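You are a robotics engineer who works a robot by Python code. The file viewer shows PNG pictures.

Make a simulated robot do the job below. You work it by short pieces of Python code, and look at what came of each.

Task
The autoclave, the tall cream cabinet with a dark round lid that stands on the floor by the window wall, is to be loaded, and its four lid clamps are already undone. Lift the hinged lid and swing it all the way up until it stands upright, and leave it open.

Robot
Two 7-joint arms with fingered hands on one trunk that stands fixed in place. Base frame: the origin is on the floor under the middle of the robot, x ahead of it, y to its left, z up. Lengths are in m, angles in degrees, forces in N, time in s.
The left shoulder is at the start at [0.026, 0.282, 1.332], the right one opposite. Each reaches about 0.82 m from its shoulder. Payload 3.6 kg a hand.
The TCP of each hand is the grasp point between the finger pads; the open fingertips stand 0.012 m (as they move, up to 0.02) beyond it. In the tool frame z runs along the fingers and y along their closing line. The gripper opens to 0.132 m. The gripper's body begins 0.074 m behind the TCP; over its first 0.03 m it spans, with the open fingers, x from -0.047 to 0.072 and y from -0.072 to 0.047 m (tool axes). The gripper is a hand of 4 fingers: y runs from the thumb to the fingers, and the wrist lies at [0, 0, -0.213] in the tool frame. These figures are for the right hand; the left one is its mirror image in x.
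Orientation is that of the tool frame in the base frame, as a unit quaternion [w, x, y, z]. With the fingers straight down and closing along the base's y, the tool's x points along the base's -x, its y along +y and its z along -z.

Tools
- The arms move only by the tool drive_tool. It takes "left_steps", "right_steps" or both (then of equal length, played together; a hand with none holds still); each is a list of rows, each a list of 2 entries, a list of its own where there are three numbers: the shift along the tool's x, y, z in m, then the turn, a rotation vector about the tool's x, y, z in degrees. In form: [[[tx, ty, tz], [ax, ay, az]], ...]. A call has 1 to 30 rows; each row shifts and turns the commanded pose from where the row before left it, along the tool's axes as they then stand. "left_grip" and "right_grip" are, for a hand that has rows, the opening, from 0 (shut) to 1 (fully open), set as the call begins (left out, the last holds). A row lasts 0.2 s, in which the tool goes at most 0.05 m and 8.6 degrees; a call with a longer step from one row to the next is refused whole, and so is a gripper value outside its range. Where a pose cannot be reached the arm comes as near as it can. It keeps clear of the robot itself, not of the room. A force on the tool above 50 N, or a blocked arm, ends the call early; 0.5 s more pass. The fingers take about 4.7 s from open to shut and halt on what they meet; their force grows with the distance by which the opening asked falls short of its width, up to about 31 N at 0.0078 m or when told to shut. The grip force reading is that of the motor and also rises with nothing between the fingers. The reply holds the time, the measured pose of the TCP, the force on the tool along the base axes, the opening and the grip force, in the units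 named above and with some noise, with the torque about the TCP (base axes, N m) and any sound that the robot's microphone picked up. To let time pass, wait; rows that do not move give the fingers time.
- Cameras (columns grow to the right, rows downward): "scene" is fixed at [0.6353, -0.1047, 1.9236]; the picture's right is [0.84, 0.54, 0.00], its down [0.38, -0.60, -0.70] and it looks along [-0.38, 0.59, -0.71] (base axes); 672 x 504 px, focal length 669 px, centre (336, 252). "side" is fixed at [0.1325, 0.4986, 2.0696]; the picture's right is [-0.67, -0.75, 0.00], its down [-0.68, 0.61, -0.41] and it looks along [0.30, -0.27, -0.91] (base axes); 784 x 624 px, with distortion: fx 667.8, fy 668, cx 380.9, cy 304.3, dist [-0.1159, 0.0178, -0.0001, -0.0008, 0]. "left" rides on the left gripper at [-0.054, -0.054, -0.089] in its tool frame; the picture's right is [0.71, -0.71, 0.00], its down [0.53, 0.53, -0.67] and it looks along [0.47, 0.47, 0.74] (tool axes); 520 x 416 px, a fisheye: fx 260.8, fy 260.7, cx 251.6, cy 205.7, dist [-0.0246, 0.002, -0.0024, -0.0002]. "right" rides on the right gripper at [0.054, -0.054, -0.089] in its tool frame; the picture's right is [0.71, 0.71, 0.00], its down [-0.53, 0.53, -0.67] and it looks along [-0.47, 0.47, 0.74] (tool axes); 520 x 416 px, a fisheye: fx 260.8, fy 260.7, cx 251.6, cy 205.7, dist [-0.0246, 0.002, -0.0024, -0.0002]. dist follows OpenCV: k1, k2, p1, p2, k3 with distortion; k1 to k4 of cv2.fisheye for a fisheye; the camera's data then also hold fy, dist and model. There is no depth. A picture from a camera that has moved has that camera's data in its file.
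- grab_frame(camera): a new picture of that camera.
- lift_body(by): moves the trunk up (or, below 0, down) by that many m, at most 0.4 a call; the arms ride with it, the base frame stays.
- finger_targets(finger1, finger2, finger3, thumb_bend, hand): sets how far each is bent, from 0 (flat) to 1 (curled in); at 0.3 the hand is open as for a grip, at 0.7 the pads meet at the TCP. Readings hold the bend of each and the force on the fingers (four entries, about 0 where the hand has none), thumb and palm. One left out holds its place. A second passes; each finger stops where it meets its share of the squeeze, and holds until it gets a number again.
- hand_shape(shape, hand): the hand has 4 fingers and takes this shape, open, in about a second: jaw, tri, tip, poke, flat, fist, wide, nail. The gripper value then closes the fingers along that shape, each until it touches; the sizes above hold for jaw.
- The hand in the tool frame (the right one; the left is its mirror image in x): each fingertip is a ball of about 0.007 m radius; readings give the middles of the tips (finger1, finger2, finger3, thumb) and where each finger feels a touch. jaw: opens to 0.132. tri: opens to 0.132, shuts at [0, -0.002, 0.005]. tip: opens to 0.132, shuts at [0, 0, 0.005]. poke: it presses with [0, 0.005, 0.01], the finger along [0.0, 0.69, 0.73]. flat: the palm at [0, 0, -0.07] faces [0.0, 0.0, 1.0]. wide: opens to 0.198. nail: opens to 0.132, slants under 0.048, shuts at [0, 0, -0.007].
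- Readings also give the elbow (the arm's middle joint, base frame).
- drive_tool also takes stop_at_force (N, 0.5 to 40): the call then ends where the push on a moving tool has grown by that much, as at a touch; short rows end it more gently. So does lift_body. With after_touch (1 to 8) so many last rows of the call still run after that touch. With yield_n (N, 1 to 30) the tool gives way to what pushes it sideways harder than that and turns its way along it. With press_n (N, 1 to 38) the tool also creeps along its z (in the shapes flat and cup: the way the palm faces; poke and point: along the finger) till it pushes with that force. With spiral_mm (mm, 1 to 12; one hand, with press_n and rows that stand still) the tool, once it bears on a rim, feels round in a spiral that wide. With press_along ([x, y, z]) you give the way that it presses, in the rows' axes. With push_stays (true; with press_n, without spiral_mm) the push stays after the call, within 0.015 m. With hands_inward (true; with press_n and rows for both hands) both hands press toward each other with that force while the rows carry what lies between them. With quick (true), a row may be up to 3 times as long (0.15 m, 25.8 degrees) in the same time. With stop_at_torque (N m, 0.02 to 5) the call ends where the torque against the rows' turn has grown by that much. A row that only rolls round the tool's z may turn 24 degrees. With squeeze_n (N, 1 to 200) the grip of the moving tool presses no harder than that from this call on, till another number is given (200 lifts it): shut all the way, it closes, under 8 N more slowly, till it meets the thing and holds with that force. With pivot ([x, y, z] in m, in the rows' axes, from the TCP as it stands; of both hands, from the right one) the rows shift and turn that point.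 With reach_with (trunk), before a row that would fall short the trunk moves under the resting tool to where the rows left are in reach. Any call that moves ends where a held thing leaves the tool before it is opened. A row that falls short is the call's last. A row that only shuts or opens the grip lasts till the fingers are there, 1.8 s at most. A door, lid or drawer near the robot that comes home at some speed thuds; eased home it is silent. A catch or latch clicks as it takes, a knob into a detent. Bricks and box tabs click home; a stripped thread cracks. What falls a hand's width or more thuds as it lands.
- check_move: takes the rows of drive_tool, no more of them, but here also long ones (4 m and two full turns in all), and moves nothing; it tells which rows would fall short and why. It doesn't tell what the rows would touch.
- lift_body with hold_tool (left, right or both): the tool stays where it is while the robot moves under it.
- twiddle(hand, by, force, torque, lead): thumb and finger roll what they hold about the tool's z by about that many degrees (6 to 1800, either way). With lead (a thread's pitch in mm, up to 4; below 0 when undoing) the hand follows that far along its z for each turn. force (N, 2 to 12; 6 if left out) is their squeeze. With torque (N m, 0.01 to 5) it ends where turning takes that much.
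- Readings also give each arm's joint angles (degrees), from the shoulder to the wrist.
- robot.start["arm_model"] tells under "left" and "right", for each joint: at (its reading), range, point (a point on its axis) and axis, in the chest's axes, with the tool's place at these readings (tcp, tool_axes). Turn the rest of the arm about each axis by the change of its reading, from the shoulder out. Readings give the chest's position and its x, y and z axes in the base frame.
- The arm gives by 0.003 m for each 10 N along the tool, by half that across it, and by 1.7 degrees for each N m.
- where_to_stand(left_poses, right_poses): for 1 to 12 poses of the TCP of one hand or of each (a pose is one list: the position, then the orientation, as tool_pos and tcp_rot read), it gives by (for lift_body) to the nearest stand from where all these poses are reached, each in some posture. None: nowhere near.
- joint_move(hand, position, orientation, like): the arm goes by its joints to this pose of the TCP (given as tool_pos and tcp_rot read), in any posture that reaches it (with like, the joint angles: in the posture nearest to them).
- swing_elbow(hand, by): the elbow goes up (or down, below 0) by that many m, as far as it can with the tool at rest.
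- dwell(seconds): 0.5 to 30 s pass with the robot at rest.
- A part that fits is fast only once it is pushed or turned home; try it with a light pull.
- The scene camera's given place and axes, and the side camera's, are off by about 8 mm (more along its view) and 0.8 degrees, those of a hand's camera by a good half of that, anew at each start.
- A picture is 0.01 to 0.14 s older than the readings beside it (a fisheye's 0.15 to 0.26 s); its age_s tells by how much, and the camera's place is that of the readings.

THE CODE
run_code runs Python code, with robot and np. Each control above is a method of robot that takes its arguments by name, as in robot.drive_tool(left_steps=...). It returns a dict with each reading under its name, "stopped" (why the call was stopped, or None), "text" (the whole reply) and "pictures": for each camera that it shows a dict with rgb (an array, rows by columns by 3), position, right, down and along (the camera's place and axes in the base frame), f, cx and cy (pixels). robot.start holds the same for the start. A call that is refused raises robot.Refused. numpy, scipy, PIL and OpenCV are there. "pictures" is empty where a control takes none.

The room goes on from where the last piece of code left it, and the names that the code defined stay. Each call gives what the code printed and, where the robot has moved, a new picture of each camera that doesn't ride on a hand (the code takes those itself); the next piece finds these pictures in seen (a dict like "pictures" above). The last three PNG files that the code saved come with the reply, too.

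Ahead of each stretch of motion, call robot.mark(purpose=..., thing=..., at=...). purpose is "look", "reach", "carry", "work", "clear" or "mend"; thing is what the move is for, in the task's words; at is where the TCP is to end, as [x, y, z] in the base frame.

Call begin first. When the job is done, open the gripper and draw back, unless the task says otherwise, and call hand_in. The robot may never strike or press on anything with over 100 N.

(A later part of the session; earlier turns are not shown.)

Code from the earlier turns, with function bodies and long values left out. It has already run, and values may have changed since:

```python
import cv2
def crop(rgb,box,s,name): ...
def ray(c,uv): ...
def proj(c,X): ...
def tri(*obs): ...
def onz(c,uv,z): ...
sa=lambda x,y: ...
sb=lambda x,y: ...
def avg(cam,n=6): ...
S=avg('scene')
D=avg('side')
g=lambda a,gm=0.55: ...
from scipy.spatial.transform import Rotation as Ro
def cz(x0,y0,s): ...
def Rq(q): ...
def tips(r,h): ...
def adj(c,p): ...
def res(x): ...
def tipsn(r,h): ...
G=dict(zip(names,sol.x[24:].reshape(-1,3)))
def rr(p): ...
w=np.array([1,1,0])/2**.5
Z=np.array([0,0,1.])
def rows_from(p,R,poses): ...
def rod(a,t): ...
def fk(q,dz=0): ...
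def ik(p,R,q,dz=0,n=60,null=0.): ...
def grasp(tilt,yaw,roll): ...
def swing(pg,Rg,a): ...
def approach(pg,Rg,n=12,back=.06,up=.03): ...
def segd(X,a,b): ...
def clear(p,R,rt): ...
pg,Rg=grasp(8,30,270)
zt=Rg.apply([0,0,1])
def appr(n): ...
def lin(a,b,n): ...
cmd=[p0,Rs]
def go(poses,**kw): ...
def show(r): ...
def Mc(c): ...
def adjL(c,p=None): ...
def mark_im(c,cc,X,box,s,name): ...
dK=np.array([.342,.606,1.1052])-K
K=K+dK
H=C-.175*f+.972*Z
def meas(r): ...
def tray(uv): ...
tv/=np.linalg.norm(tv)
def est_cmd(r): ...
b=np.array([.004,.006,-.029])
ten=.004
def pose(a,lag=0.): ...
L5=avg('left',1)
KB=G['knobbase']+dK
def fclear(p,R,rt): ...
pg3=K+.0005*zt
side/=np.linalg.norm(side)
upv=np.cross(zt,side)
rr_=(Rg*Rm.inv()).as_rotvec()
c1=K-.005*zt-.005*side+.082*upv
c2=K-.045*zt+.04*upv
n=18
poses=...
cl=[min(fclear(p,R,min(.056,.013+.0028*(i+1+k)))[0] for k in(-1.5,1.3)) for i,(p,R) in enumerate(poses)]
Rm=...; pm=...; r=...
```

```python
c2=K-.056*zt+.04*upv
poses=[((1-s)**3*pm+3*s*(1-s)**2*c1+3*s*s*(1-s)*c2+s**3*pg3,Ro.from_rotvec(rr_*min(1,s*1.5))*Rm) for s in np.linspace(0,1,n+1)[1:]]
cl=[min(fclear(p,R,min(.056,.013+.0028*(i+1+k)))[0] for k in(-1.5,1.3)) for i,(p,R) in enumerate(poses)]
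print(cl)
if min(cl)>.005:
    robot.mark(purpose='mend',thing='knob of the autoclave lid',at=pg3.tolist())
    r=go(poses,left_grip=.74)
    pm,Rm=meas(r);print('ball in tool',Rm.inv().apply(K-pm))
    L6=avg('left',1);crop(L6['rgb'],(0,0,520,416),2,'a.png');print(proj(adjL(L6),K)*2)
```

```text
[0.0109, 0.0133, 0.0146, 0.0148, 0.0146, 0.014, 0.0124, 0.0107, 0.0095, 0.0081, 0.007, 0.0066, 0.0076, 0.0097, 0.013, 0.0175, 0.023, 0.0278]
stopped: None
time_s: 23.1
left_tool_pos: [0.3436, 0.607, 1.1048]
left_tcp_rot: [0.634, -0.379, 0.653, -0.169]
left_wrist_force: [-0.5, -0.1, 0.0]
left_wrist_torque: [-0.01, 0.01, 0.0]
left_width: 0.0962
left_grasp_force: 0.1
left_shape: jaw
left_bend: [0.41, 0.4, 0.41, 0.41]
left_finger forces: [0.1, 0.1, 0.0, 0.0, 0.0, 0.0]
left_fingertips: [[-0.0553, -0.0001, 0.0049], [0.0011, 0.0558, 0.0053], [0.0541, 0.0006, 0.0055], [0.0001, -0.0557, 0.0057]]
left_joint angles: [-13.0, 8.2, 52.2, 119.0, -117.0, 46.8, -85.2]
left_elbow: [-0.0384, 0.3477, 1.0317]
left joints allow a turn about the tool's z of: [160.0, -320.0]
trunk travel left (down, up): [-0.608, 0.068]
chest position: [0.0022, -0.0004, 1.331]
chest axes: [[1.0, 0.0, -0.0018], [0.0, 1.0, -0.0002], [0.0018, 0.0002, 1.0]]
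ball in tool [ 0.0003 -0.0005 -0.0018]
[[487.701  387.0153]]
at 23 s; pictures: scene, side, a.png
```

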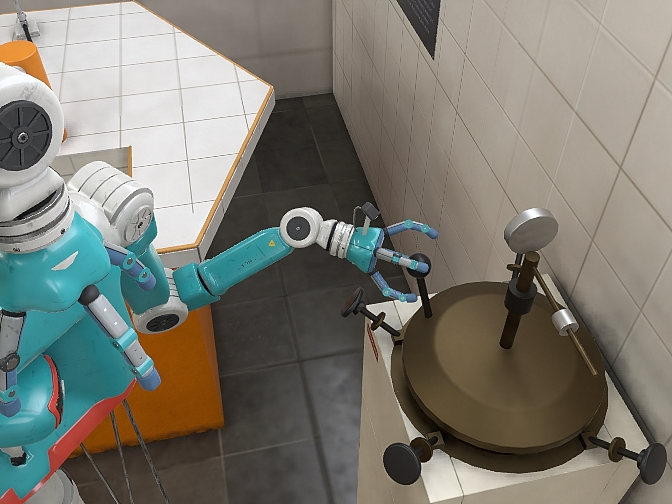

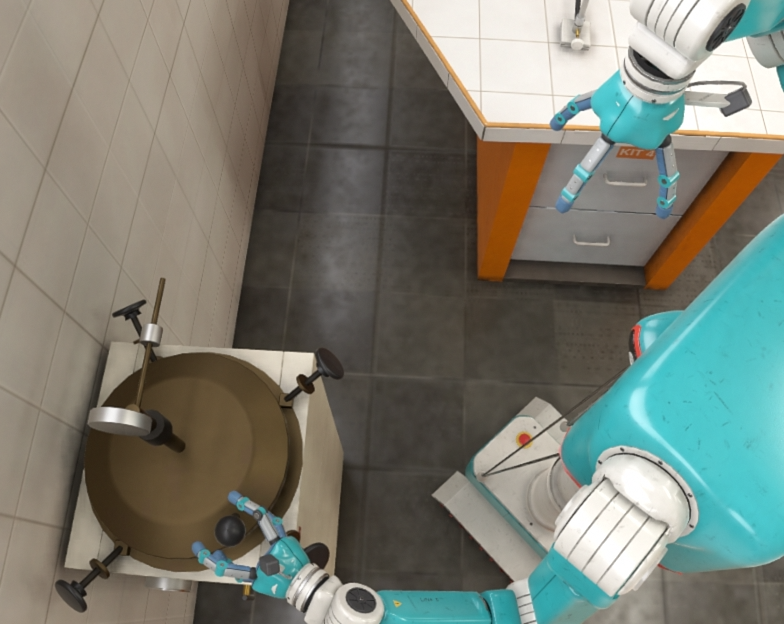

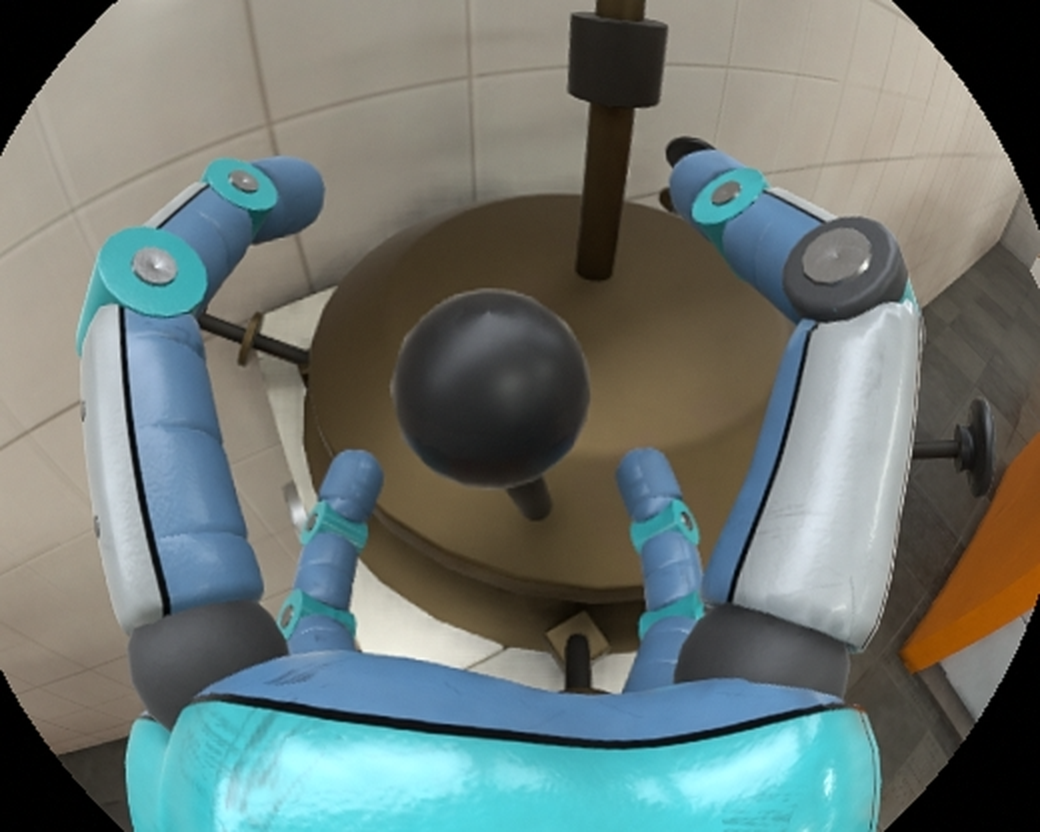

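```python
cmd[:]=[pm,Rm];Rg2=Rm;zt=Rm.apply([0,0,1]);pg4=pm-.002*zt
r=go([(pg4,Rg2)]*2,left_grip=0)
pm,Rm=meas(r);print('ball in tool',Rm.inv().apply(K-pm))
L6=avg('left',1);crop(L6['rgb'],(0,0,520,416),2,'a.png')
```

```text
stopped: None
time_s: 24.0
left_tool_pos: [0.3413, 0.6062, 1.1053]
left_tcp_rot: [0.633, -0.38, 0.653, -0.169]
left_wrist_force: [-1.0, 0.3, 0.1]
left_wrist_torque: [0.0, 0.02, 0.0]
left_width: 0.0847
left_grasp_force: 0.0
left_shape: jaw
left_bend: [0.46, 0.46, 0.45, 0.43]
left_finger forces: [0.0, 0.1, 0.0, 0.0, 0.0, 0.0]
left_fingertips: [[-0.046, -0.0001, 0.005], [0.0, 0.0477, 0.0048], [0.048, -0.0002, 0.0059], [0.0004, -0.0506, 0.0045]]
left_joint angles: [-13.4, 8.0, 52.2, 119.3, -116.7, 46.8, -85.3]
left_elbow: [-0.0399, 0.3479, 1.0328]
left joints allow a turn about the tool's z of: [160.0, -320.0]
trunk travel left (down, up): [-0.608, 0.068]
chest position: [0.0021, -0.0005, 1.331]
chest axes: [[1.0, 0.0, -0.0017], [0.0, 1.0, -0.0001], [0.0017, 0.0001, 1.0]]
ball in tool [ 0.0003 -0.0003  0.0006]
at 25 s; pictures: scene, side, a.png
```

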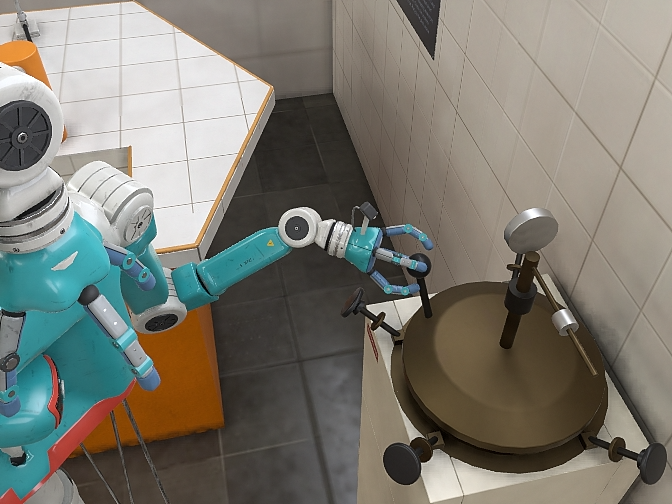

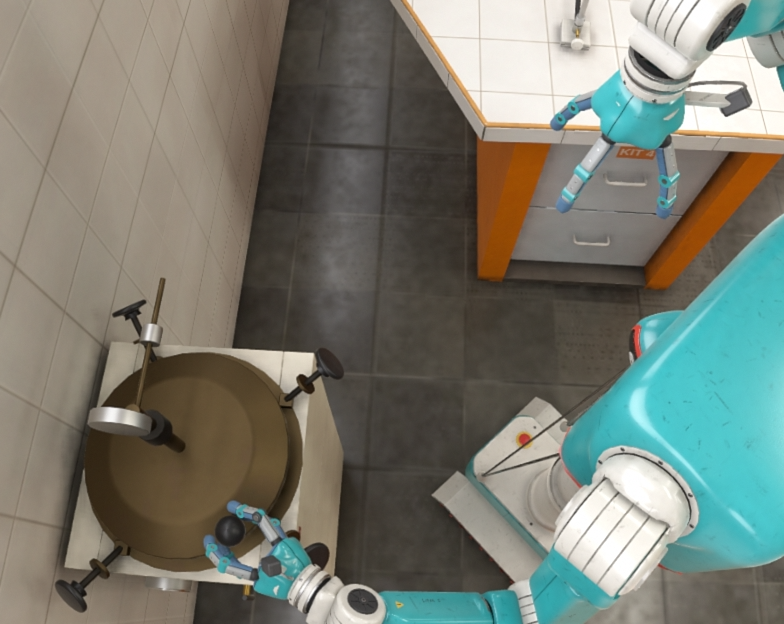

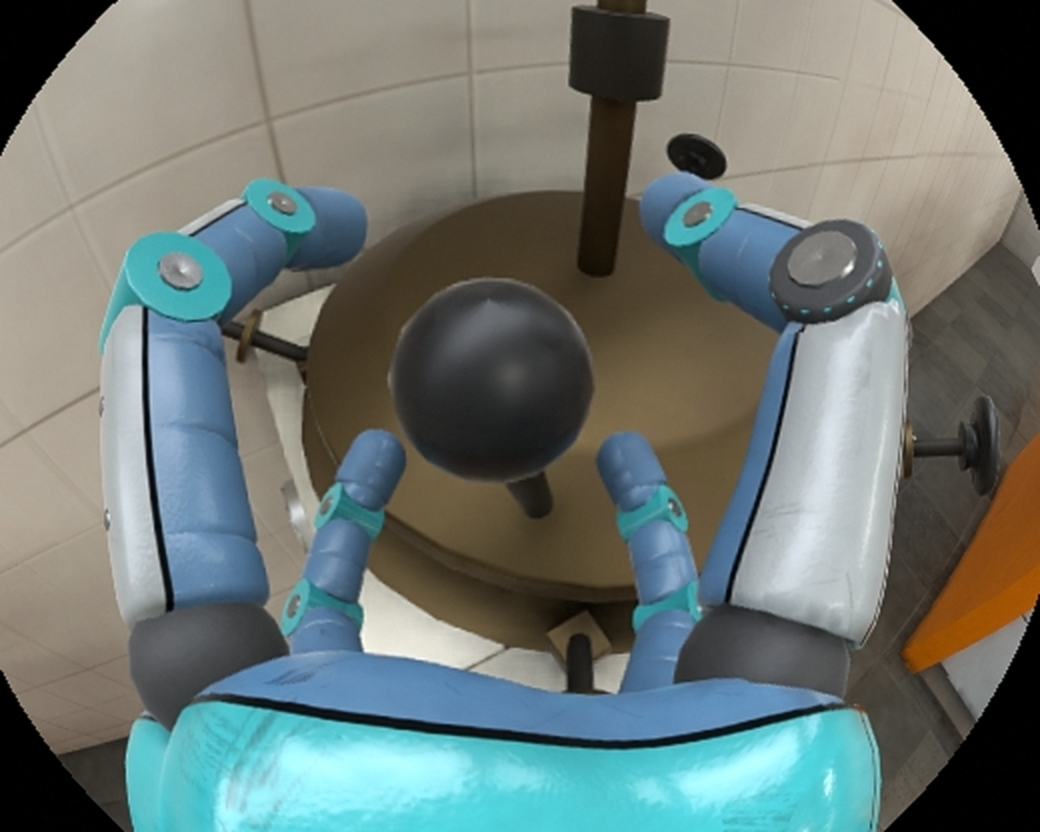

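```python
r=robot.drive_tool(left_steps=[[[0,0,0],[0,0,0]]]*8,left_grip=0);show(r)
pm,Rm=meas(r);print('ball in tool',Rm.inv().apply(K-pm))
L6=avg('left',1);crop(L6['rgb'],(0,0,520,416),2,'a.png')
```

```text
stopped: None
time_s: 27.4
left_tool_pos: [0.344, 0.6056, 1.1047]
left_tcp_rot: [0.633, -0.378, 0.653, -0.17]
left_wrist_force: [5.3, 0.4, 1.2]
left_mean force: [4.08, 0.1, 0.87]
left_wrist_torque: [-0.02, 0.07, 0.02]
left_width: 0.0362
left_grasp_force: 31.1
left_shape: jaw
left_bend: [0.6, 0.58, 0.6, 0.6]
left_finger forces: [26.5, 27.3, 27.6, 0.0, 28.2, 0.0]
left_fingertips: [[-0.0236, 0.0, 0.0043], [0.0004, 0.0279, 0.0053], [0.0236, 0.0002, 0.0045], [0.0001, -0.0217, 0.0039]]
left_touch: [[-0.0201, -0.0002, 0.0028], [0.0002, 0.0253, 0.0032], [0.021, 0.0, 0.0043], [0.0002, -0.0175, 0.0032]]
left_joint angles: [-13.1, 8.1, 52.1, 119.3, -117.0, 46.8, -85.1]
left_elbow: [-0.0375, 0.3478, 1.0313]
left joints allow a turn about the tool's z of: [160.0, -320.0]
trunk travel left (down, up): [-0.608, 0.068]
chest position: [0.0026, -0.0002, 1.3313]
chest axes: [[1.0, 0.0, -0.0024], [0.0, 1.0, 0.0], [0.0024, 0.0, 1.0]]
ball in tool [-0.0008  0.0005 -0.0019]
at 27 s; pictures: scene, side, a.png
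```

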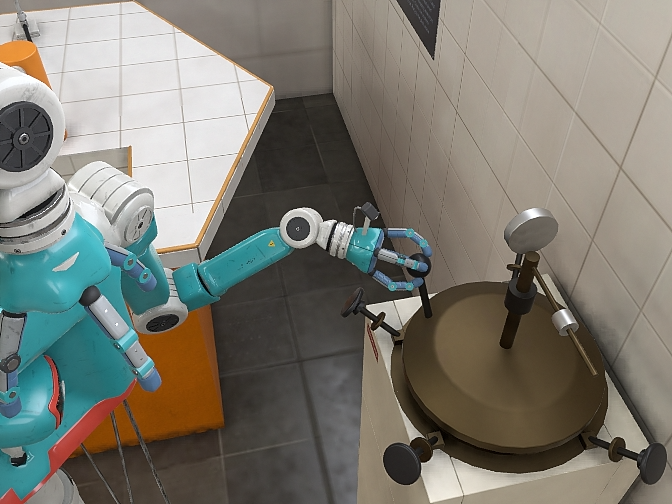

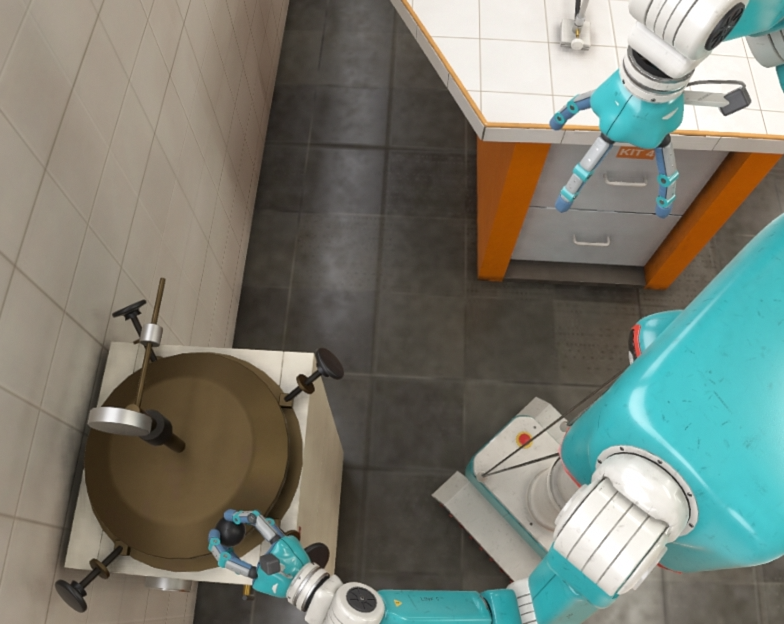

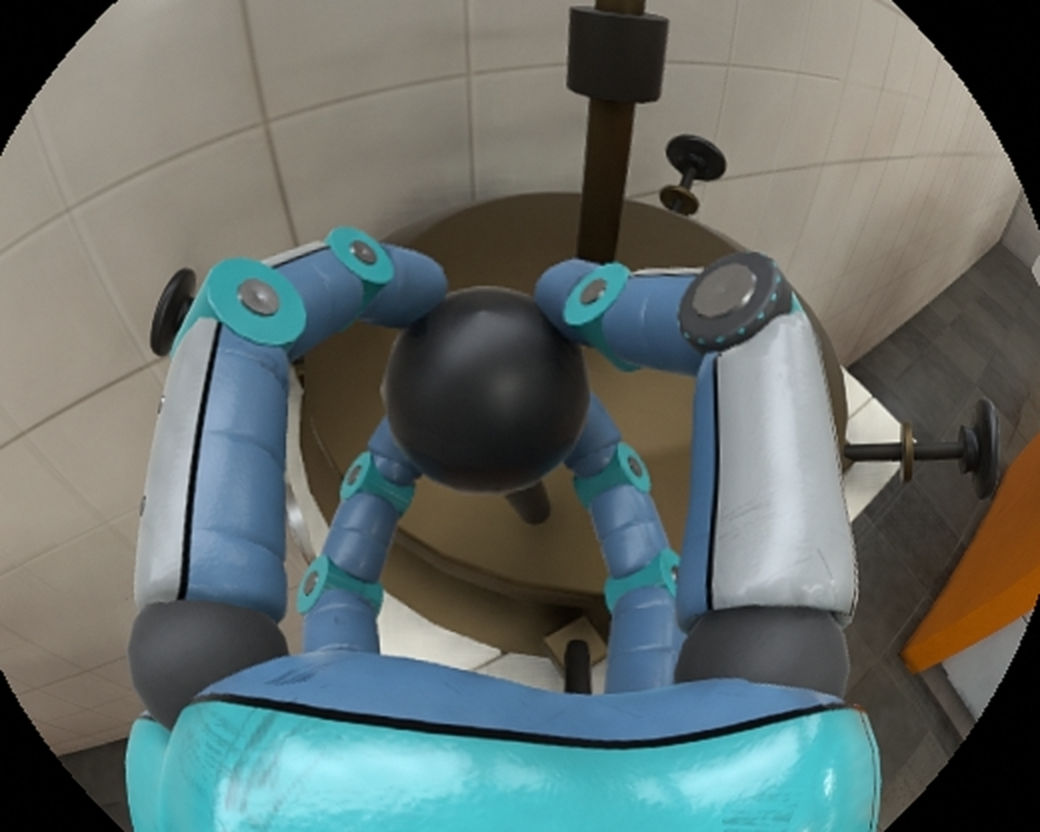

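```python
pg5=pg4+.001*zt
robot.mark(purpose='work',thing='autoclave lid',at=swing(pg5,Rg2,90)[0].tolist())
r=go([swing(pg5,Rg2,a) for a in(2,4,6)],left_grip=0,stop_at_force=32)
pm,Rm=meas(r)
print(cmd[0],est_cmd(r)[0],np.degrees((Rm*cmd[1].inv()).as_rotvec()))
L7=avg('left',1);crop(L7['rgb'],(0,0,520,416),2,'a.png')
```

```text
stopped: stopped in row 3 (left hand): the force on the tool changed by as much as was asked; the commanded pose now lies on the row's line, as far along as the tool got
time_s: 29.2
left_tool_pos: [0.3655, 0.6037, 1.1138]
left_tcp_rot: [0.623, -0.364, 0.675, -0.155]
left_wrist_force: [14.3, 10.7, -9.8]
left_wrist_torque: [0.05, -0.29, -0.23]
left_width: 0.029
left_grasp_force: 30.9
left_shape: jaw
left_bend: [0.74, 0.61, 0.73, 0.65]
left_finger forces: [0.0, 29.2, 25.5, 0.1, 0.1, 0.0]
left_fingertips: [[-0.0057, 0.0005, -0.003], [-0.0002, 0.0238, 0.0021], [0.0073, -0.0005, -0.0006], [-0.0001, -0.0034, -0.0037]]
left_touch: [-, [0.0008, 0.0287, -0.0037], [0.0094, 0.0014, -0.0052], -]
left_joint angles: [-10.6, 10.7, 50.5, 119.8, -122.9, 49.4, -81.7]
left_elbow: [-0.0229, 0.3632, 1.0309]
left joints allow a turn about the tool's z of: [160.0, -320.0]
trunk travel left (down, up): [-0.608, 0.068]
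chest position: [0.0042, 0.0028, 1.3315]
chest axes: [[1.0, 0.0, -0.0046], [0.0, 1.0, -0.0025], [0.0046, 0.0025, 1.0]]
stopped in row 3 (left hand): the force on the tool changed by as much as was asked; the commanded pose now lies on the row's line, as far along as the tool got
[0.3537 0.5957 1.1362] [0.3576 0.5999 1.117 ] [-2.2039 -1.4575 -1.2475]
at 29 s; pictures: scene, side, a.png
```

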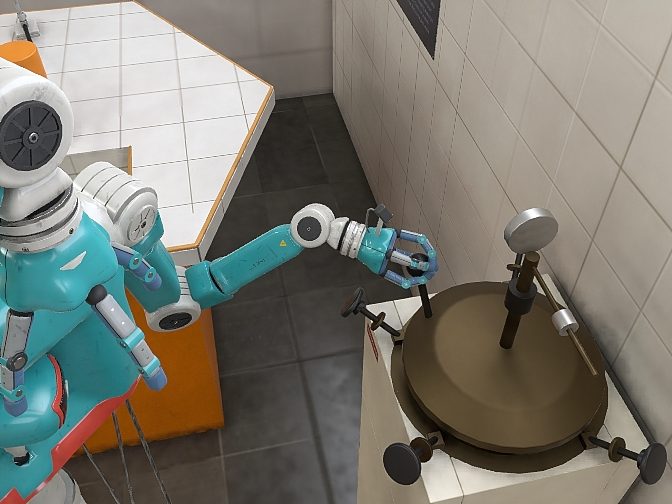

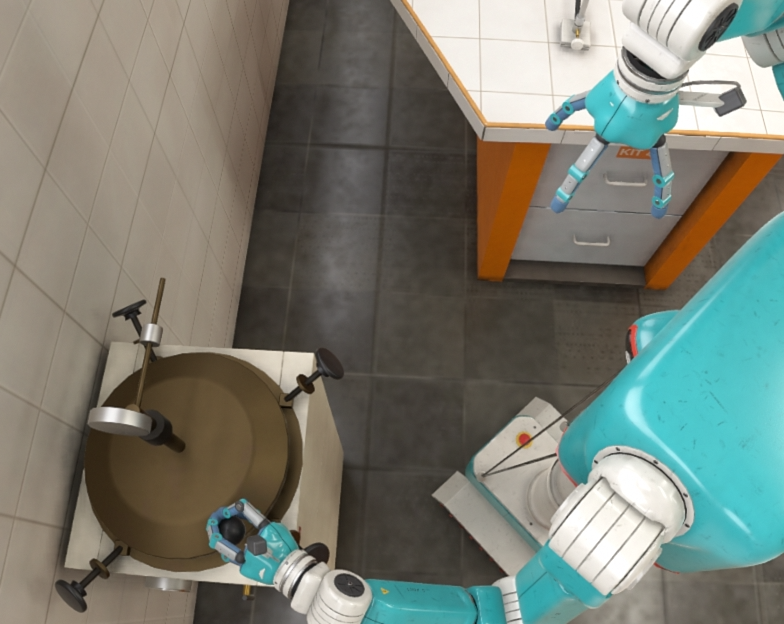

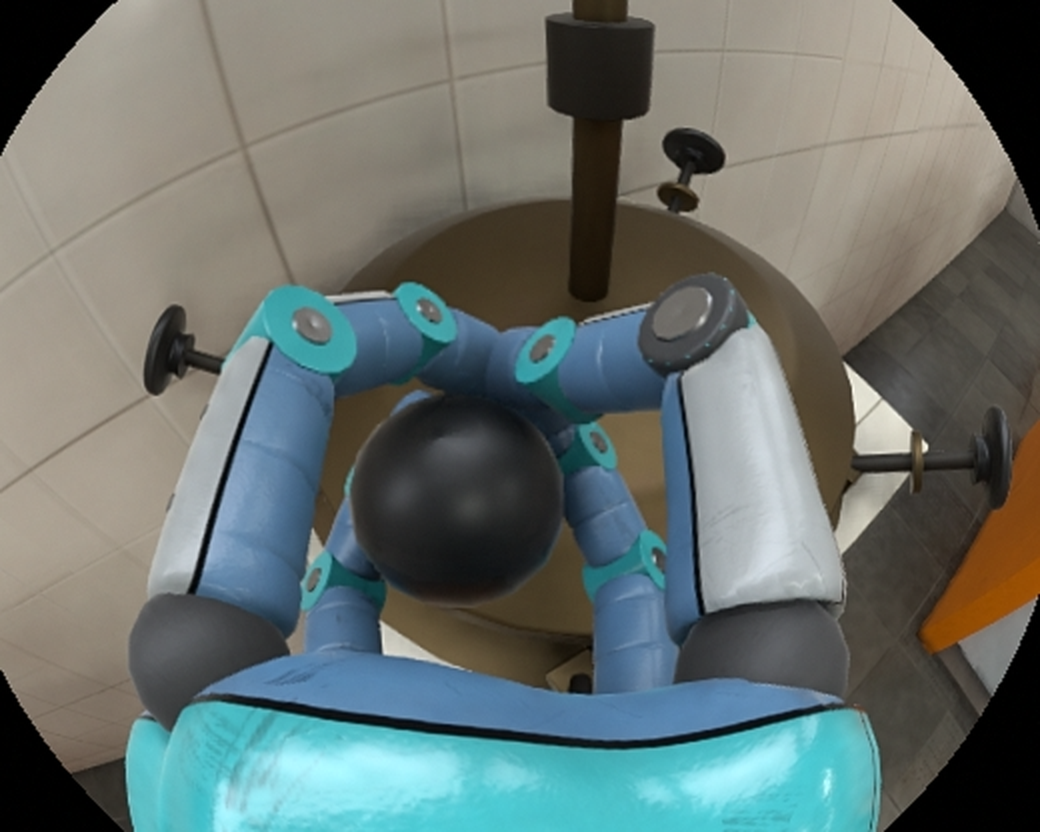

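```python
def shift(a,b,box):
    A=cv2.cvtColor(a[box[1]:box[3],box[0]:box[2]],cv2.COLOR_RGB2GRAY).astype(np.float32);B=cv2.cvtColor(b[box[1]:box[3],box[0]:box[2]],cv2.COLOR_RGB2GRAY).astype(np.float32)
    M=np.eye(2,3,dtype=np.float32);cv2.findTransformECC(A,B,M,cv2.MOTION_TRANSLATION);return M[:,2]
print('gauge shift px',shift(S['rgb'],seen['scene']['rgb'],(498,202,565,255)),shift(D['rgb'],seen['side']['rgb'],(90,400,160,442)))
pm,Rm=meas(r);print('ball',Rm.inv().apply(K-pm),'F',Rm.inv().apply(r['left_wrist_force']))
sd=(KB-K)/np.linalg.norm(KB-K)
e1=-w-(-w@sd)*sd;e1/=np.linalg.norm(e1);e2=np.cross(sd,e1);e2*=np.sign(e2@tv)
def Rl(beta,psi,az=45):
    b_,p_=np.radians([beta,psi]);d=-sd*np.cos(b_)+np.sin(b_)*(e1*np.cos(p_)+e2*np.sin(p_))
    z=-d;u=sd-(sd@z)*z;u/=np.linalg.norm(u);v=np.cross(z,u);a=np.radians(az)
    return Ro.from_matrix(np.stack([u*np.cos(a)-v*np.sin(a),u*np.sin(a)+v*np.cos(a),z],1))
d=-Rm.apply([0,0,1]);print('now beta,psi',np.degrees(np.arccos(-d@sd)),np.degrees(np.arctan2(d@e2,d@e1)),Rm.inv().apply(sd))
qn=np.array(r['left_joint angles'])
bt=np.array([0,0.002,-.026])
def P3(th,Rrel,ten=0.):
    Rr=Ro.from_rotvec(w*np.radians(th));R=Rr*Rrel
    return H+Rr.apply(K-H)-R.apply(bt+[0,0,ten]),R
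for beta in(38,45):
  for psi in(-15,0,15,30,45):
    R=Rl(beta,psi);l=R.inv().apply(-tv)
    print('beta',beta,'psi',psi,'z',R.apply([0,0,1]).round(2),'alpha',round(np.degrees(np.arccos(l[2]))),'az',round(np.degrees(np.arctan2(l[1],l[0]))),'turn',round(np.degrees((R*Rm.inv()).magnitude())))
    q=qn
    for p,R_ in [P3(0,x[1]) for x in lin((pm,Rm),(pm,R),8)]: q,e=ik(p,R_,q,null=.1)
    print('   0',q.round(),fk(q)[2][3].round(2),round(e,3))
    for th in range(10,81,10):
        q,e=ik(*P3(th,R),q,null=.1)
        if th in(30,50,70):print('  ',th,q.round(),fk(q)[2][3].round(2),round(e,3))
```

```text
gauge shift px [-0.0564  0.021 ] [0.1849 0.0233]
ball [ 0.0037  0.0143 -0.0203] F [ 0.3978  9.5809 17.9741]
now beta,psi 63.394829420837766 -28.85988205793127 [0.7551 0.4789 0.4478]
beta 38 psi -15 z [ 0.75  0.26 -0.6 ] alpha 65 az 85 turn 35
   0 [  -5.   22.   47.  121. -145.   80.  -38.] [0.01 0.42 1.05] 0.0
   30 [  19.   57.   11.  123. -154.  112.  -14.] [0.13 0.54 1.19] 0.0
   50 [  67.   72.  -50.  108. -134.  115.    4.] [0.23 0.53 1.36] 0.0
   70 [  94.   50.  -84.   77. -128.  115.   -4.] [0.32 0.41 1.42] 0.0
beta 38 psi 0 z [ 0.66  0.39 -0.65] alpha 59 az 94 turn 46
   0 [   1.   18.   47.  123. -160.   86.  -27.] [0.05 0.4  1.04] 0.0
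   30 [  22.   64.   -1.  122. -155.  115.    8.] [0.14 0.55 1.22] 0.001
   50 [  82.   73.  -73.  106. -131.  115.   24.] [0.24 0.51 1.4 ] 0.001
   70 [ 100.   46.  -99.   74. -124.  114.   12.] [0.32 0.38 1.43] 0.0
beta 38 psi 15 z [ 0.53  0.48 -0.69] alpha 52 az 101 turn 58
   0 [  -5.   31.   33.  123. -164.   88.    5.] [0.01 0.46 1.07] 0.0
   30 [  35.   79.  -24.  119. -144.  115.   37.] [0.14 0.57 1.3 ] 0.001
   50 [  96.   69.  -94.  101. -124.  115.   43.] [0.26 0.49 1.44] 0.0
   70 [ 105.   39. -112.   68. -118.  114.   26.] [0.33 0.34 1.44] 0.0
beta 38 psi 30 z [ 0.39  0.54 -0.75] alpha 44 az 109 turn 72
   0 [ -10.   53.   19.  120. -157.   92.   41.] [-0.    0.54  1.15] 0.0
   30 [  58.   84.  -55.  115. -133.  115.   61.] [0.17 0.56 1.36] 0.002
   50 [ 105.   62. -109.   94. -116.  115.   59.] [0.27 0.45 1.46] 0.0
   70 [ 106.   32. -123.   58. -111.  115.   37.] [0.34 0.31 1.44] 0.0
beta 38 psi 45 z [ 0.24  0.55 -0.8 ] alpha 35 az 117 turn 86
   0 [  -7.   64.   10.  117. -149.   98.   64.] [0.02 0.57 1.2 ] 0.0
   30 [  79.   83.  -82.  109. -123.  115.   79.] [0.19 0.55 1.4 ] 0.002
   50 [ 109.   55. -120.   86. -107.  115.   72.] [0.29 0.42 1.48] 0.0
   70 [ 105.   23. -137.   45. -101.  115.   44.] [0.35 0.27 1.41] 0.0
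beta 45 psi -15 z [ 0.8   0.32 -0.51] alpha 71 az 83 turn 30
   0 [  -4.   16.   49.  122. -147.   73.  -44.] [0.02 0.39 1.04] 0.0
   30 [  16.   49.   15.  127. -163.  108.  -21.] [0.12 0.52 1.15] 0.0
   50 [  58.   70.  -39.  112. -145.  115.   -1.] [0.22 0.53 1.32] 0.001
   70 [  89.   52.  -77.   85. -137.  115.   -6.] [0.31 0.43 1.4 ] 0.0
beta 45 psi 0 z [ 0.69  0.46 -0.56] alpha 64 az 91 turn 42
   0 [   2.   11.   49.  125. -164.   79.  -32.] [0.05 0.36 1.03] 0.001
   30 [  19.   66.   -2.  125. -160.  110.    9.] [0.12 0.56 1.22] 0.0
   50 [  77.   73.  -68.  110. -140.  115.   23.] [0.23 0.52 1.38] 0.002
   70 [  98.   49.  -96.   81. -132.  114.   12.] [0.32 0.4  1.43] 0.0
beta 45 psi 15 z [ 0.55  0.57 -0.61] alpha 56 az 97 turn 55
   0 [ -18.   51.   19.  124. -164.   77.   33.] [-0.04  0.53  1.15] 0.005
   30 [  33.   78.  -25.  122. -153.  115.   37.] [0.14 0.57 1.29] 0.0
   50 [  96.   69.  -97.  105. -131.  115.   44.] [0.25 0.49 1.44] 0.001
   70 [ 105.   41. -113.   74. -123.  114.   28.] [0.33 0.35 1.45] 0.0
beta 45 psi 30 z [ 0.39  0.63 -0.67] alpha 47 az 103 turn 69
   0 [ -15.   70.    7.  122. -158.   86.   63.] [-0.01  0.58  1.23] 0.0
   30 [  64.   85.  -65.  117. -138.  115.   64.] [0.17 0.56 1.37] 0.005
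   50 [ 107.   61. -115.   97. -120.  115.   61.] [0.28 0.45 1.47] 0.0
   70 [ 107.   33. -126.   64. -115.  114.   39.] [0.34 0.31 1.44] 0.0
beta 45 psi 45 z [ 0.22  0.65 -0.73] alpha 38 az 108 turn 84
   0 [  -5.   77.   -3.  118. -148.   94.   79.] [0.03 0.59 1.26] 0.0
   30 [  88.   81.  -95.  110. -125.  115.   83.] [0.2  0.53 1.42] 0.003
   50 [ 111.   53. -126.   87. -109.  115.   74.] [0.3  0.41 1.48] 0.0
   70 [ 105.   23. -139.   50. -105.  115.   47.] [0.35 0.27 1.42] 0.0
at 29 s; pictures: none, as the robot has not moved
```

```python
cmd[:]=est_cmd(r)
RA=Rl(40,-15,46);RB=Rl(60,-29,52)
def Rrel(th):
    s=np.clip((th-15)/60,0,1)
    return Ro.from_rotvec((RB*RA.inv()).as_rotvec()*s)*RA
ten=.008
b0=cmd[1].inv().apply(K-cmd[0]);b1=bt+[0,.003,ten];print(b0,b1)
poses=[]
for s,(p,R) in zip(np.linspace(0,1,7)[1:],lin((pm,Rm),(pm,RA),6)):
    poses.append((K-R.apply(b0+(b1-b0)*s),R))
chk=robot.check_move(left_steps=rows_from(*cmd,poses+[P3(th,Rrel(th),ten) for th in range(5,101,5)]))['text'];print(chk)
if 'every row' in chk:
    robot.mark(purpose='mend',thing='knob of the autoclave lid',at=poses[-1][0].tolist())
    r=go(poses,left_grip=0,stop_at_force=25)
    pm,Rm=meas(r);print('ball',Rm.inv().apply(K-pm),'F',Rm.inv().apply(r['left_wrist_force']),cmd[0],est_cmd(r)[0])
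    L7=avg('left',1);crop(L7['rgb'],(0,0,520,416),2,'a.png')
```

```text
[ 0.0038  0.0167 -0.0113] [ 0.     0.005 -0.018]
left hand would fall short: row 26 (row 26: the arm is stretched; short by 0.006 m and 1.0 degrees; no clear posture reaches the last pose from here; it does with the tool turned by [-3.0, -6.0, -13.0] degrees about the base axes; with reach_with the robot looks for a place from which the rows are in reach)
left fingertips at the last pose, as now bent (base frame): [[0.704, 0.273, 1.245], [0.69, 0.292, 1.254], [0.694, 0.275, 1.236], [0.701, 0.27, 1.239]]
at 29 s; pictures: scene, side
```

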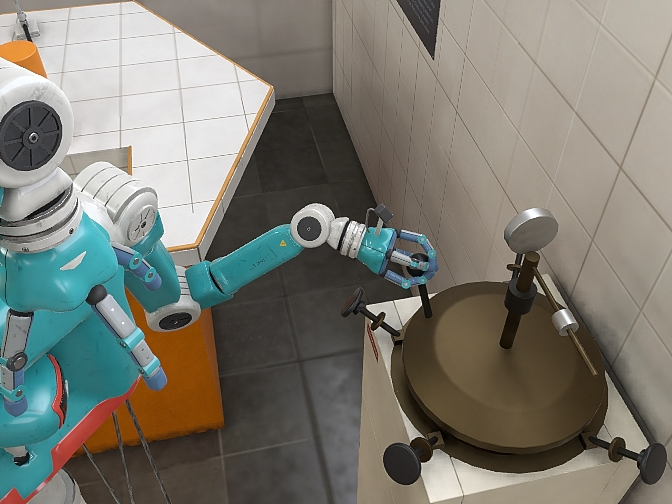

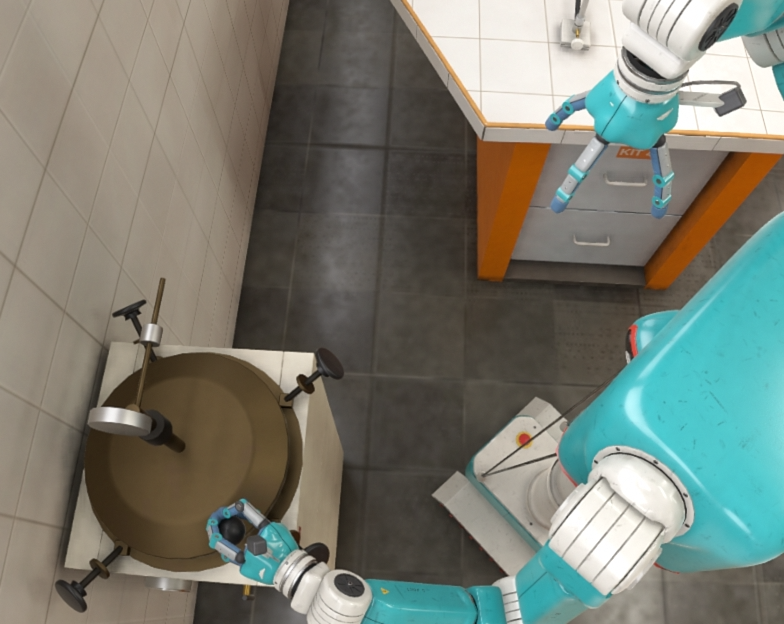

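```python
robot.mark(purpose='mend',thing='knob of the autoclave lid',at=poses[-1][0].tolist())
r=go(poses,left_grip=0,stop_at_force=25)
pm,Rm=meas(r);print('ball',Rm.inv().apply(K-pm),'F',Rm.inv().apply(r['left_wrist_force']),cmd[0],est_cmd(r)[0],np.degrees((Rm*cmd[1].inv()).as_rotvec()))
L7=avg('left',1);crop(L7['rgb'],(0,0,520,416),2,'a.png')
```

```text
stopped: None
time_s: 30.9
left_tool_pos: [0.3673, 0.6185, 1.0932]
left_tcp_rot: [0.432, -0.584, 0.667, -0.164]
left_wrist_force: [17.1, 17.8, -12.3]
left_wrist_torque: [0.17, -0.37, -0.34]
left_width: 0.0224
left_grasp_force: 30.9
left_shape: jaw
left_bend: [0.73, 0.72, 0.73, 0.66]
left_finger forces: [0.0, 30.6, 6.1, 0.0, 0.3, 0.0]
left_fingertips: [[-0.006, -0.0003, -0.0021], [-0.0002, 0.0082, -0.0018], [0.0066, -0.0007, -0.0011], [-0.0004, -0.0038, -0.003]]
left_touch: [-, [0.0013, 0.0256, -0.0165], [0.0234, 0.0007, -0.0167], -]
left_joint angles: [0.7, 16.2, 52.3, 121.8, -147.6, 81.9, -45.0]
left_elbow: [0.0428, 0.3896, 1.0393]
left joints allow a turn about the tool's z of: [220.0, -250.0]
trunk travel left (down, up): [-0.608, 0.068]
chest position: [0.0057, 0.003, 1.3303]
chest axes: [[1.0, -0.0001, -0.005], [0.0, 1.0, -0.0031], [0.005, 0.0031, 1.0]]
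ball [ 0.0055  0.0042 -0.0299] F [-10.7071   2.6912  25.2717] [0.359  0.6098 1.0984] [0.3582 0.6122 1.0999] [ 0.4715 -0.2036  0.0384]
at 31 s; pictures: scene, side, a.png
```

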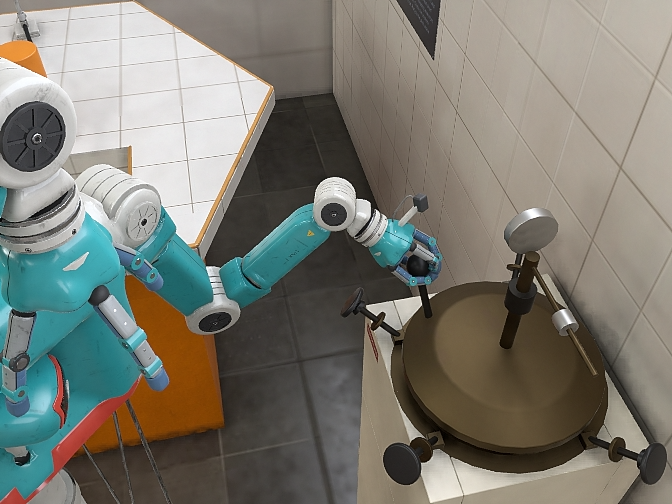

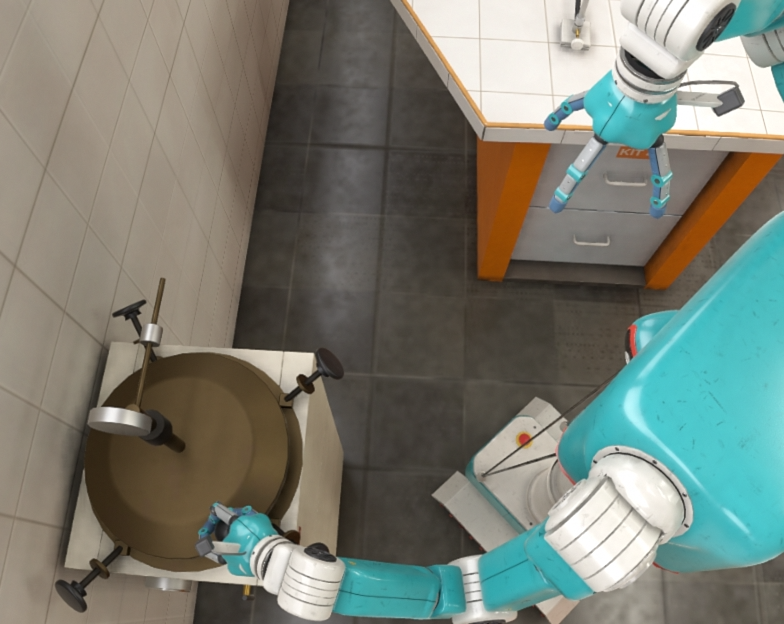

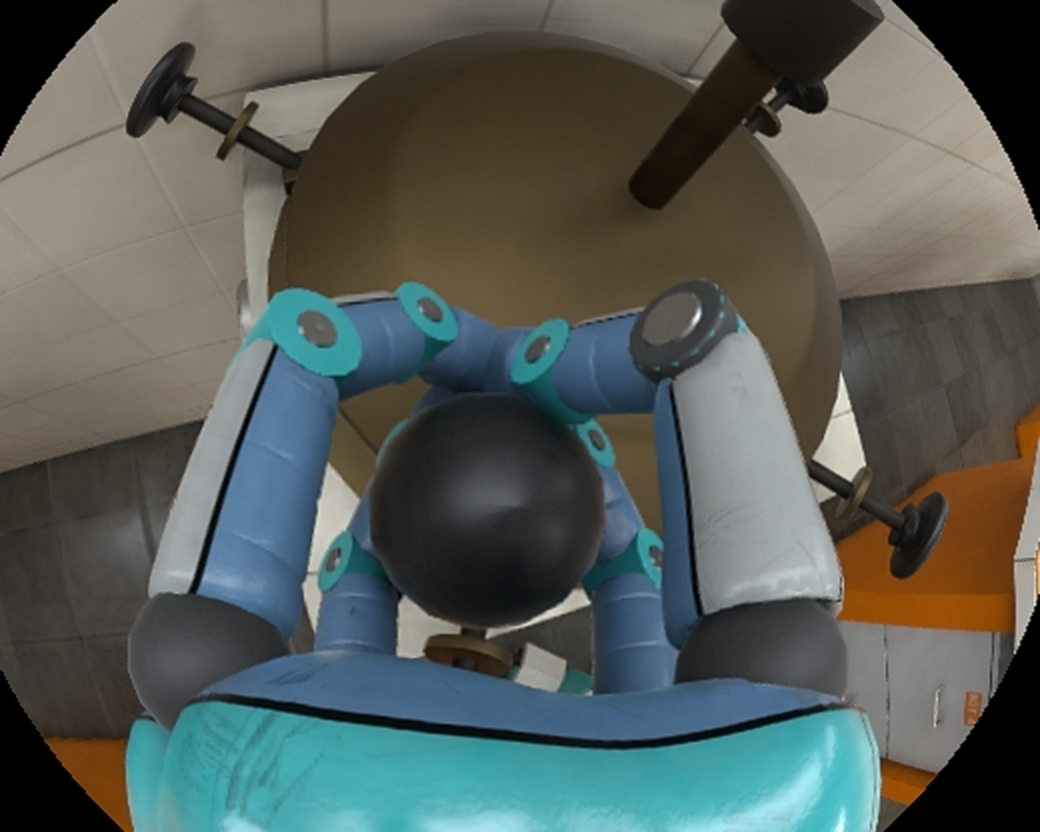

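```python
off=np.array([.005,0.])  # corrections along w and the lid's radius
rv0=(K-H)-((K-H)@w)*w;RAD=np.linalg.norm(rv0);rv0/=RAD
def PZ(th,off):
    Rr=Ro.from_rotvec(w*np.radians(th));R=Rr*Rrel(th)
    return H+Rr.apply(K-H+off[0]*w+off[1]*rv0)-R.apply(b1),R
def report(r,th):
    pm,Rm=meas(r);Rr=Ro.from_rotvec(w*np.radians(th));F=np.array(r['left_wrist_force'])
    print('F t,r,w',np.array([F@Rr.apply(tv),F@Rr.apply(rv0),F@w]).round(1),'F tool',Rm.inv().apply(F).round(1),'cmd',cmd[0],'est',est_cmd(r)[0],np.degrees((Rm*cmd[1].inv()).as_rotvec()).round(1))
    print('ball approx',pm+Rm.apply([.004,.007,-.03]))
    L=avg('left',1);crop(L['rgb'],(0,0,520,416),2,'a.png');return L
robot.mark(purpose='work',thing='autoclave lid',at=PZ(90,off)[0].tolist())
r=go([PZ(2,off*.6),PZ(4,off),PZ(6,off)],left_grip=0,stop_at_force=29)
L8=report(r,5)
```

```text
stopped: None
time_s: 32.8
left_tool_pos: [0.3733, 0.6119, 1.1142]
left_tcp_rot: [0.423, -0.58, 0.686, -0.118]
left_wrist_force: [-1.4, 14.4, -29.8]
left_wrist_torque: [0.17, -0.89, -0.5]
left_width: 0.0228
left_grasp_force: 30.7
left_shape: jaw
left_bend: [0.73, 0.71, 0.73, 0.66]
left_finger forces: [0.0, 34.3, 4.4, 0.0, 0.0, 0.1]
left_fingertips: [[-0.006, -0.0003, -0.0021], [-0.0005, 0.0103, -0.0003], [0.0066, -0.0007, -0.0011], [-0.0004, -0.0038, -0.003]]
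left_touch: [-, [0.0013, 0.028, -0.0192], [0.0234, 0.0019, -0.0177], -]
left_joint angles: [2.7, 19.9, 48.0, 124.0, -153.7, 87.8, -41.6]
left_elbow: [0.0544, 0.4086, 1.048]
left joints allow a turn about the tool's z of: [220.0, -230.0]
trunk travel left (down, up): [-0.608, 0.068]
chest position: [0.0032, 0.0053, 1.3314]
chest axes: [[1.0, 0.0, -0.0031], [0.0, 1.0, -0.0044], [0.0031, 0.0044, 1.0]]
F t,r,w [-31.5  -4.4   9.2] F tool [ 0.3 24.7 22. ] cmd [0.373  0.6028 1.1287] est [0.3697 0.6065 1.125 ] [-0.3  0.2  0.6]
ball approx [0.347  0.6005 1.1263]
at 33 s; pictures: scene, side, a.png
```

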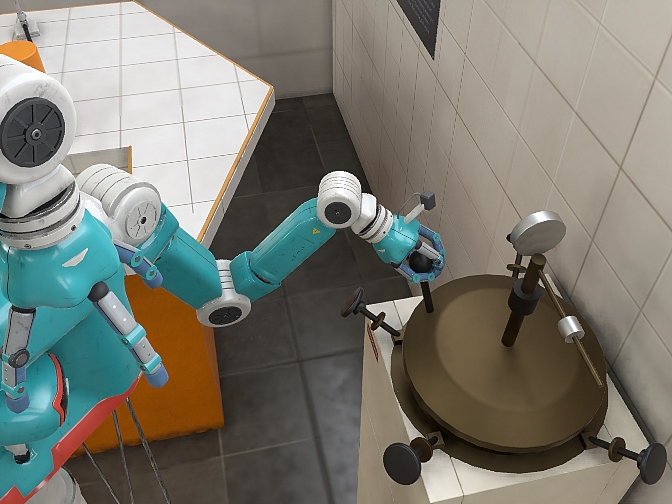

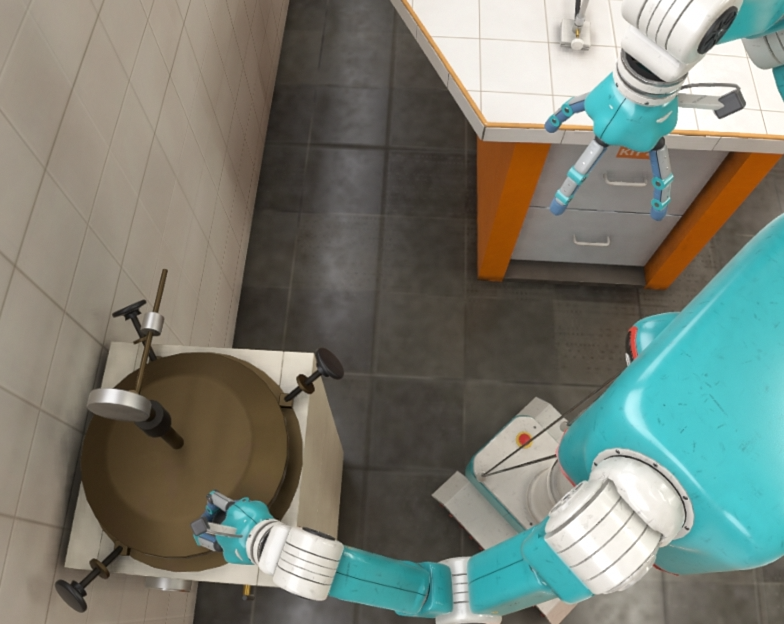

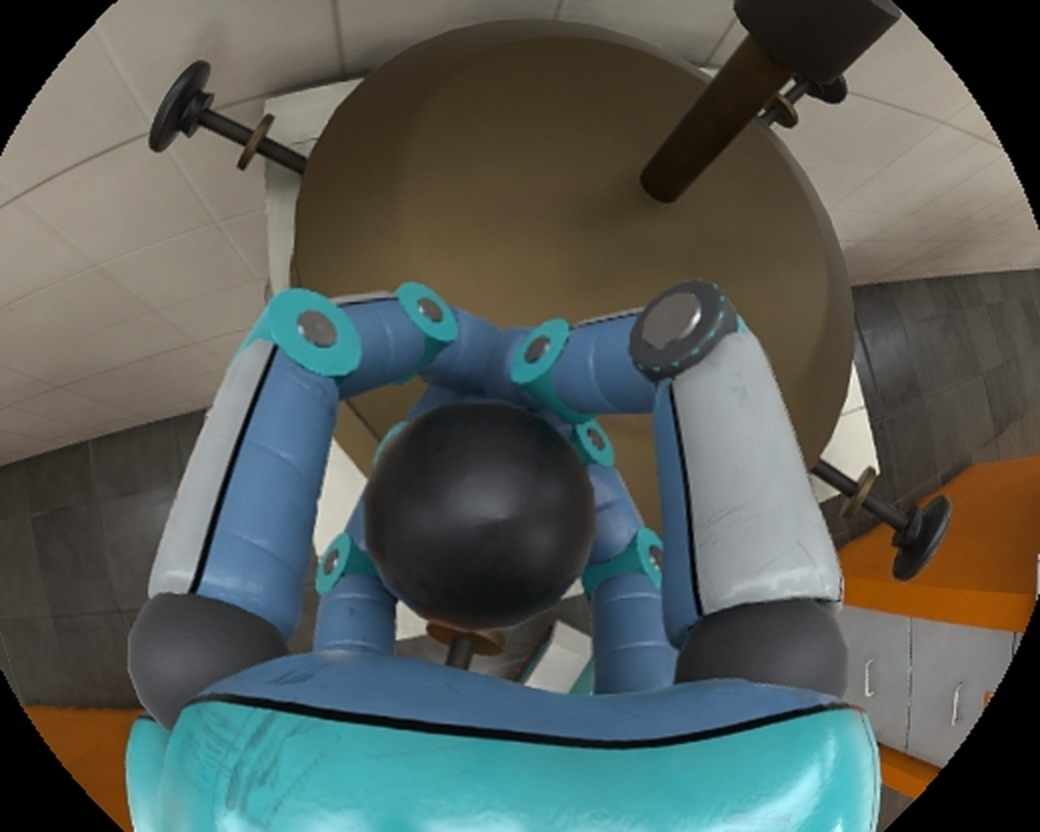

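```python
off0=off.copy();off=np.array([.003,.001])
ths=[7,8.5,10.5,12.5,14.5,16.5,18.5,20.5,22.5,24]
r=go([PZ(t,off0+(off-off0)*min(1,(i+1)/3)) for i,t in enumerate(ths)],left_grip=0)
L9=report(r,21)
```

```text
stopped: None
time_s: 35.3
left_tool_pos: [0.4152, 0.5705, 1.1996]
left_tcp_rot: [0.424, -0.522, 0.74, 0.01]
left_wrist_force: [-4.6, 21.4, -23.6]
left_wrist_torque: [0.06, -0.58, -0.49]
left_width: 0.0228
left_grasp_force: 31.5
left_shape: jaw
left_bend: [0.73, 0.71, 0.73, 0.66]
left_finger forces: [0.0, 31.3, 4.8, 0.1, 0.0, 0.0]
left_fingertips: [[-0.006, -0.0003, -0.0021], [-0.0005, 0.0103, -0.0003], [0.0066, -0.0007, -0.0011], [-0.0004, -0.0038, -0.003]]
left_touch: [-, [0.0011, 0.0277, -0.0177], [0.0236, 0.0018, -0.0172], -]
left_joint angles: [7.9, 46.6, 24.6, 127.4, -157.1, 101.6, -21.1]
left_elbow: [0.0852, 0.515, 1.1377]
left joints allow a turn about the tool's z of: [200.0, -200.0]
trunk travel left (down, up): [-0.608, 0.068]
chest position: [0.0014, 0.0053, 1.3303]
chest axes: [[1.0, 0.0, -0.0019], [0.0, 1.0, -0.0046], [0.0019, 0.0046, 1.0]]
F t,r,w [-29.7  -3.4  11.9] F tool [-0.9 23.4 22.1] cmd [0.4158 0.5574 1.2096] est [0.4129 0.5626 1.209 ] [0.1 0.5 0.4]
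ball approx [0.3908 0.5569 1.2133]
at 35 s; pictures: scene, side, a.png
```

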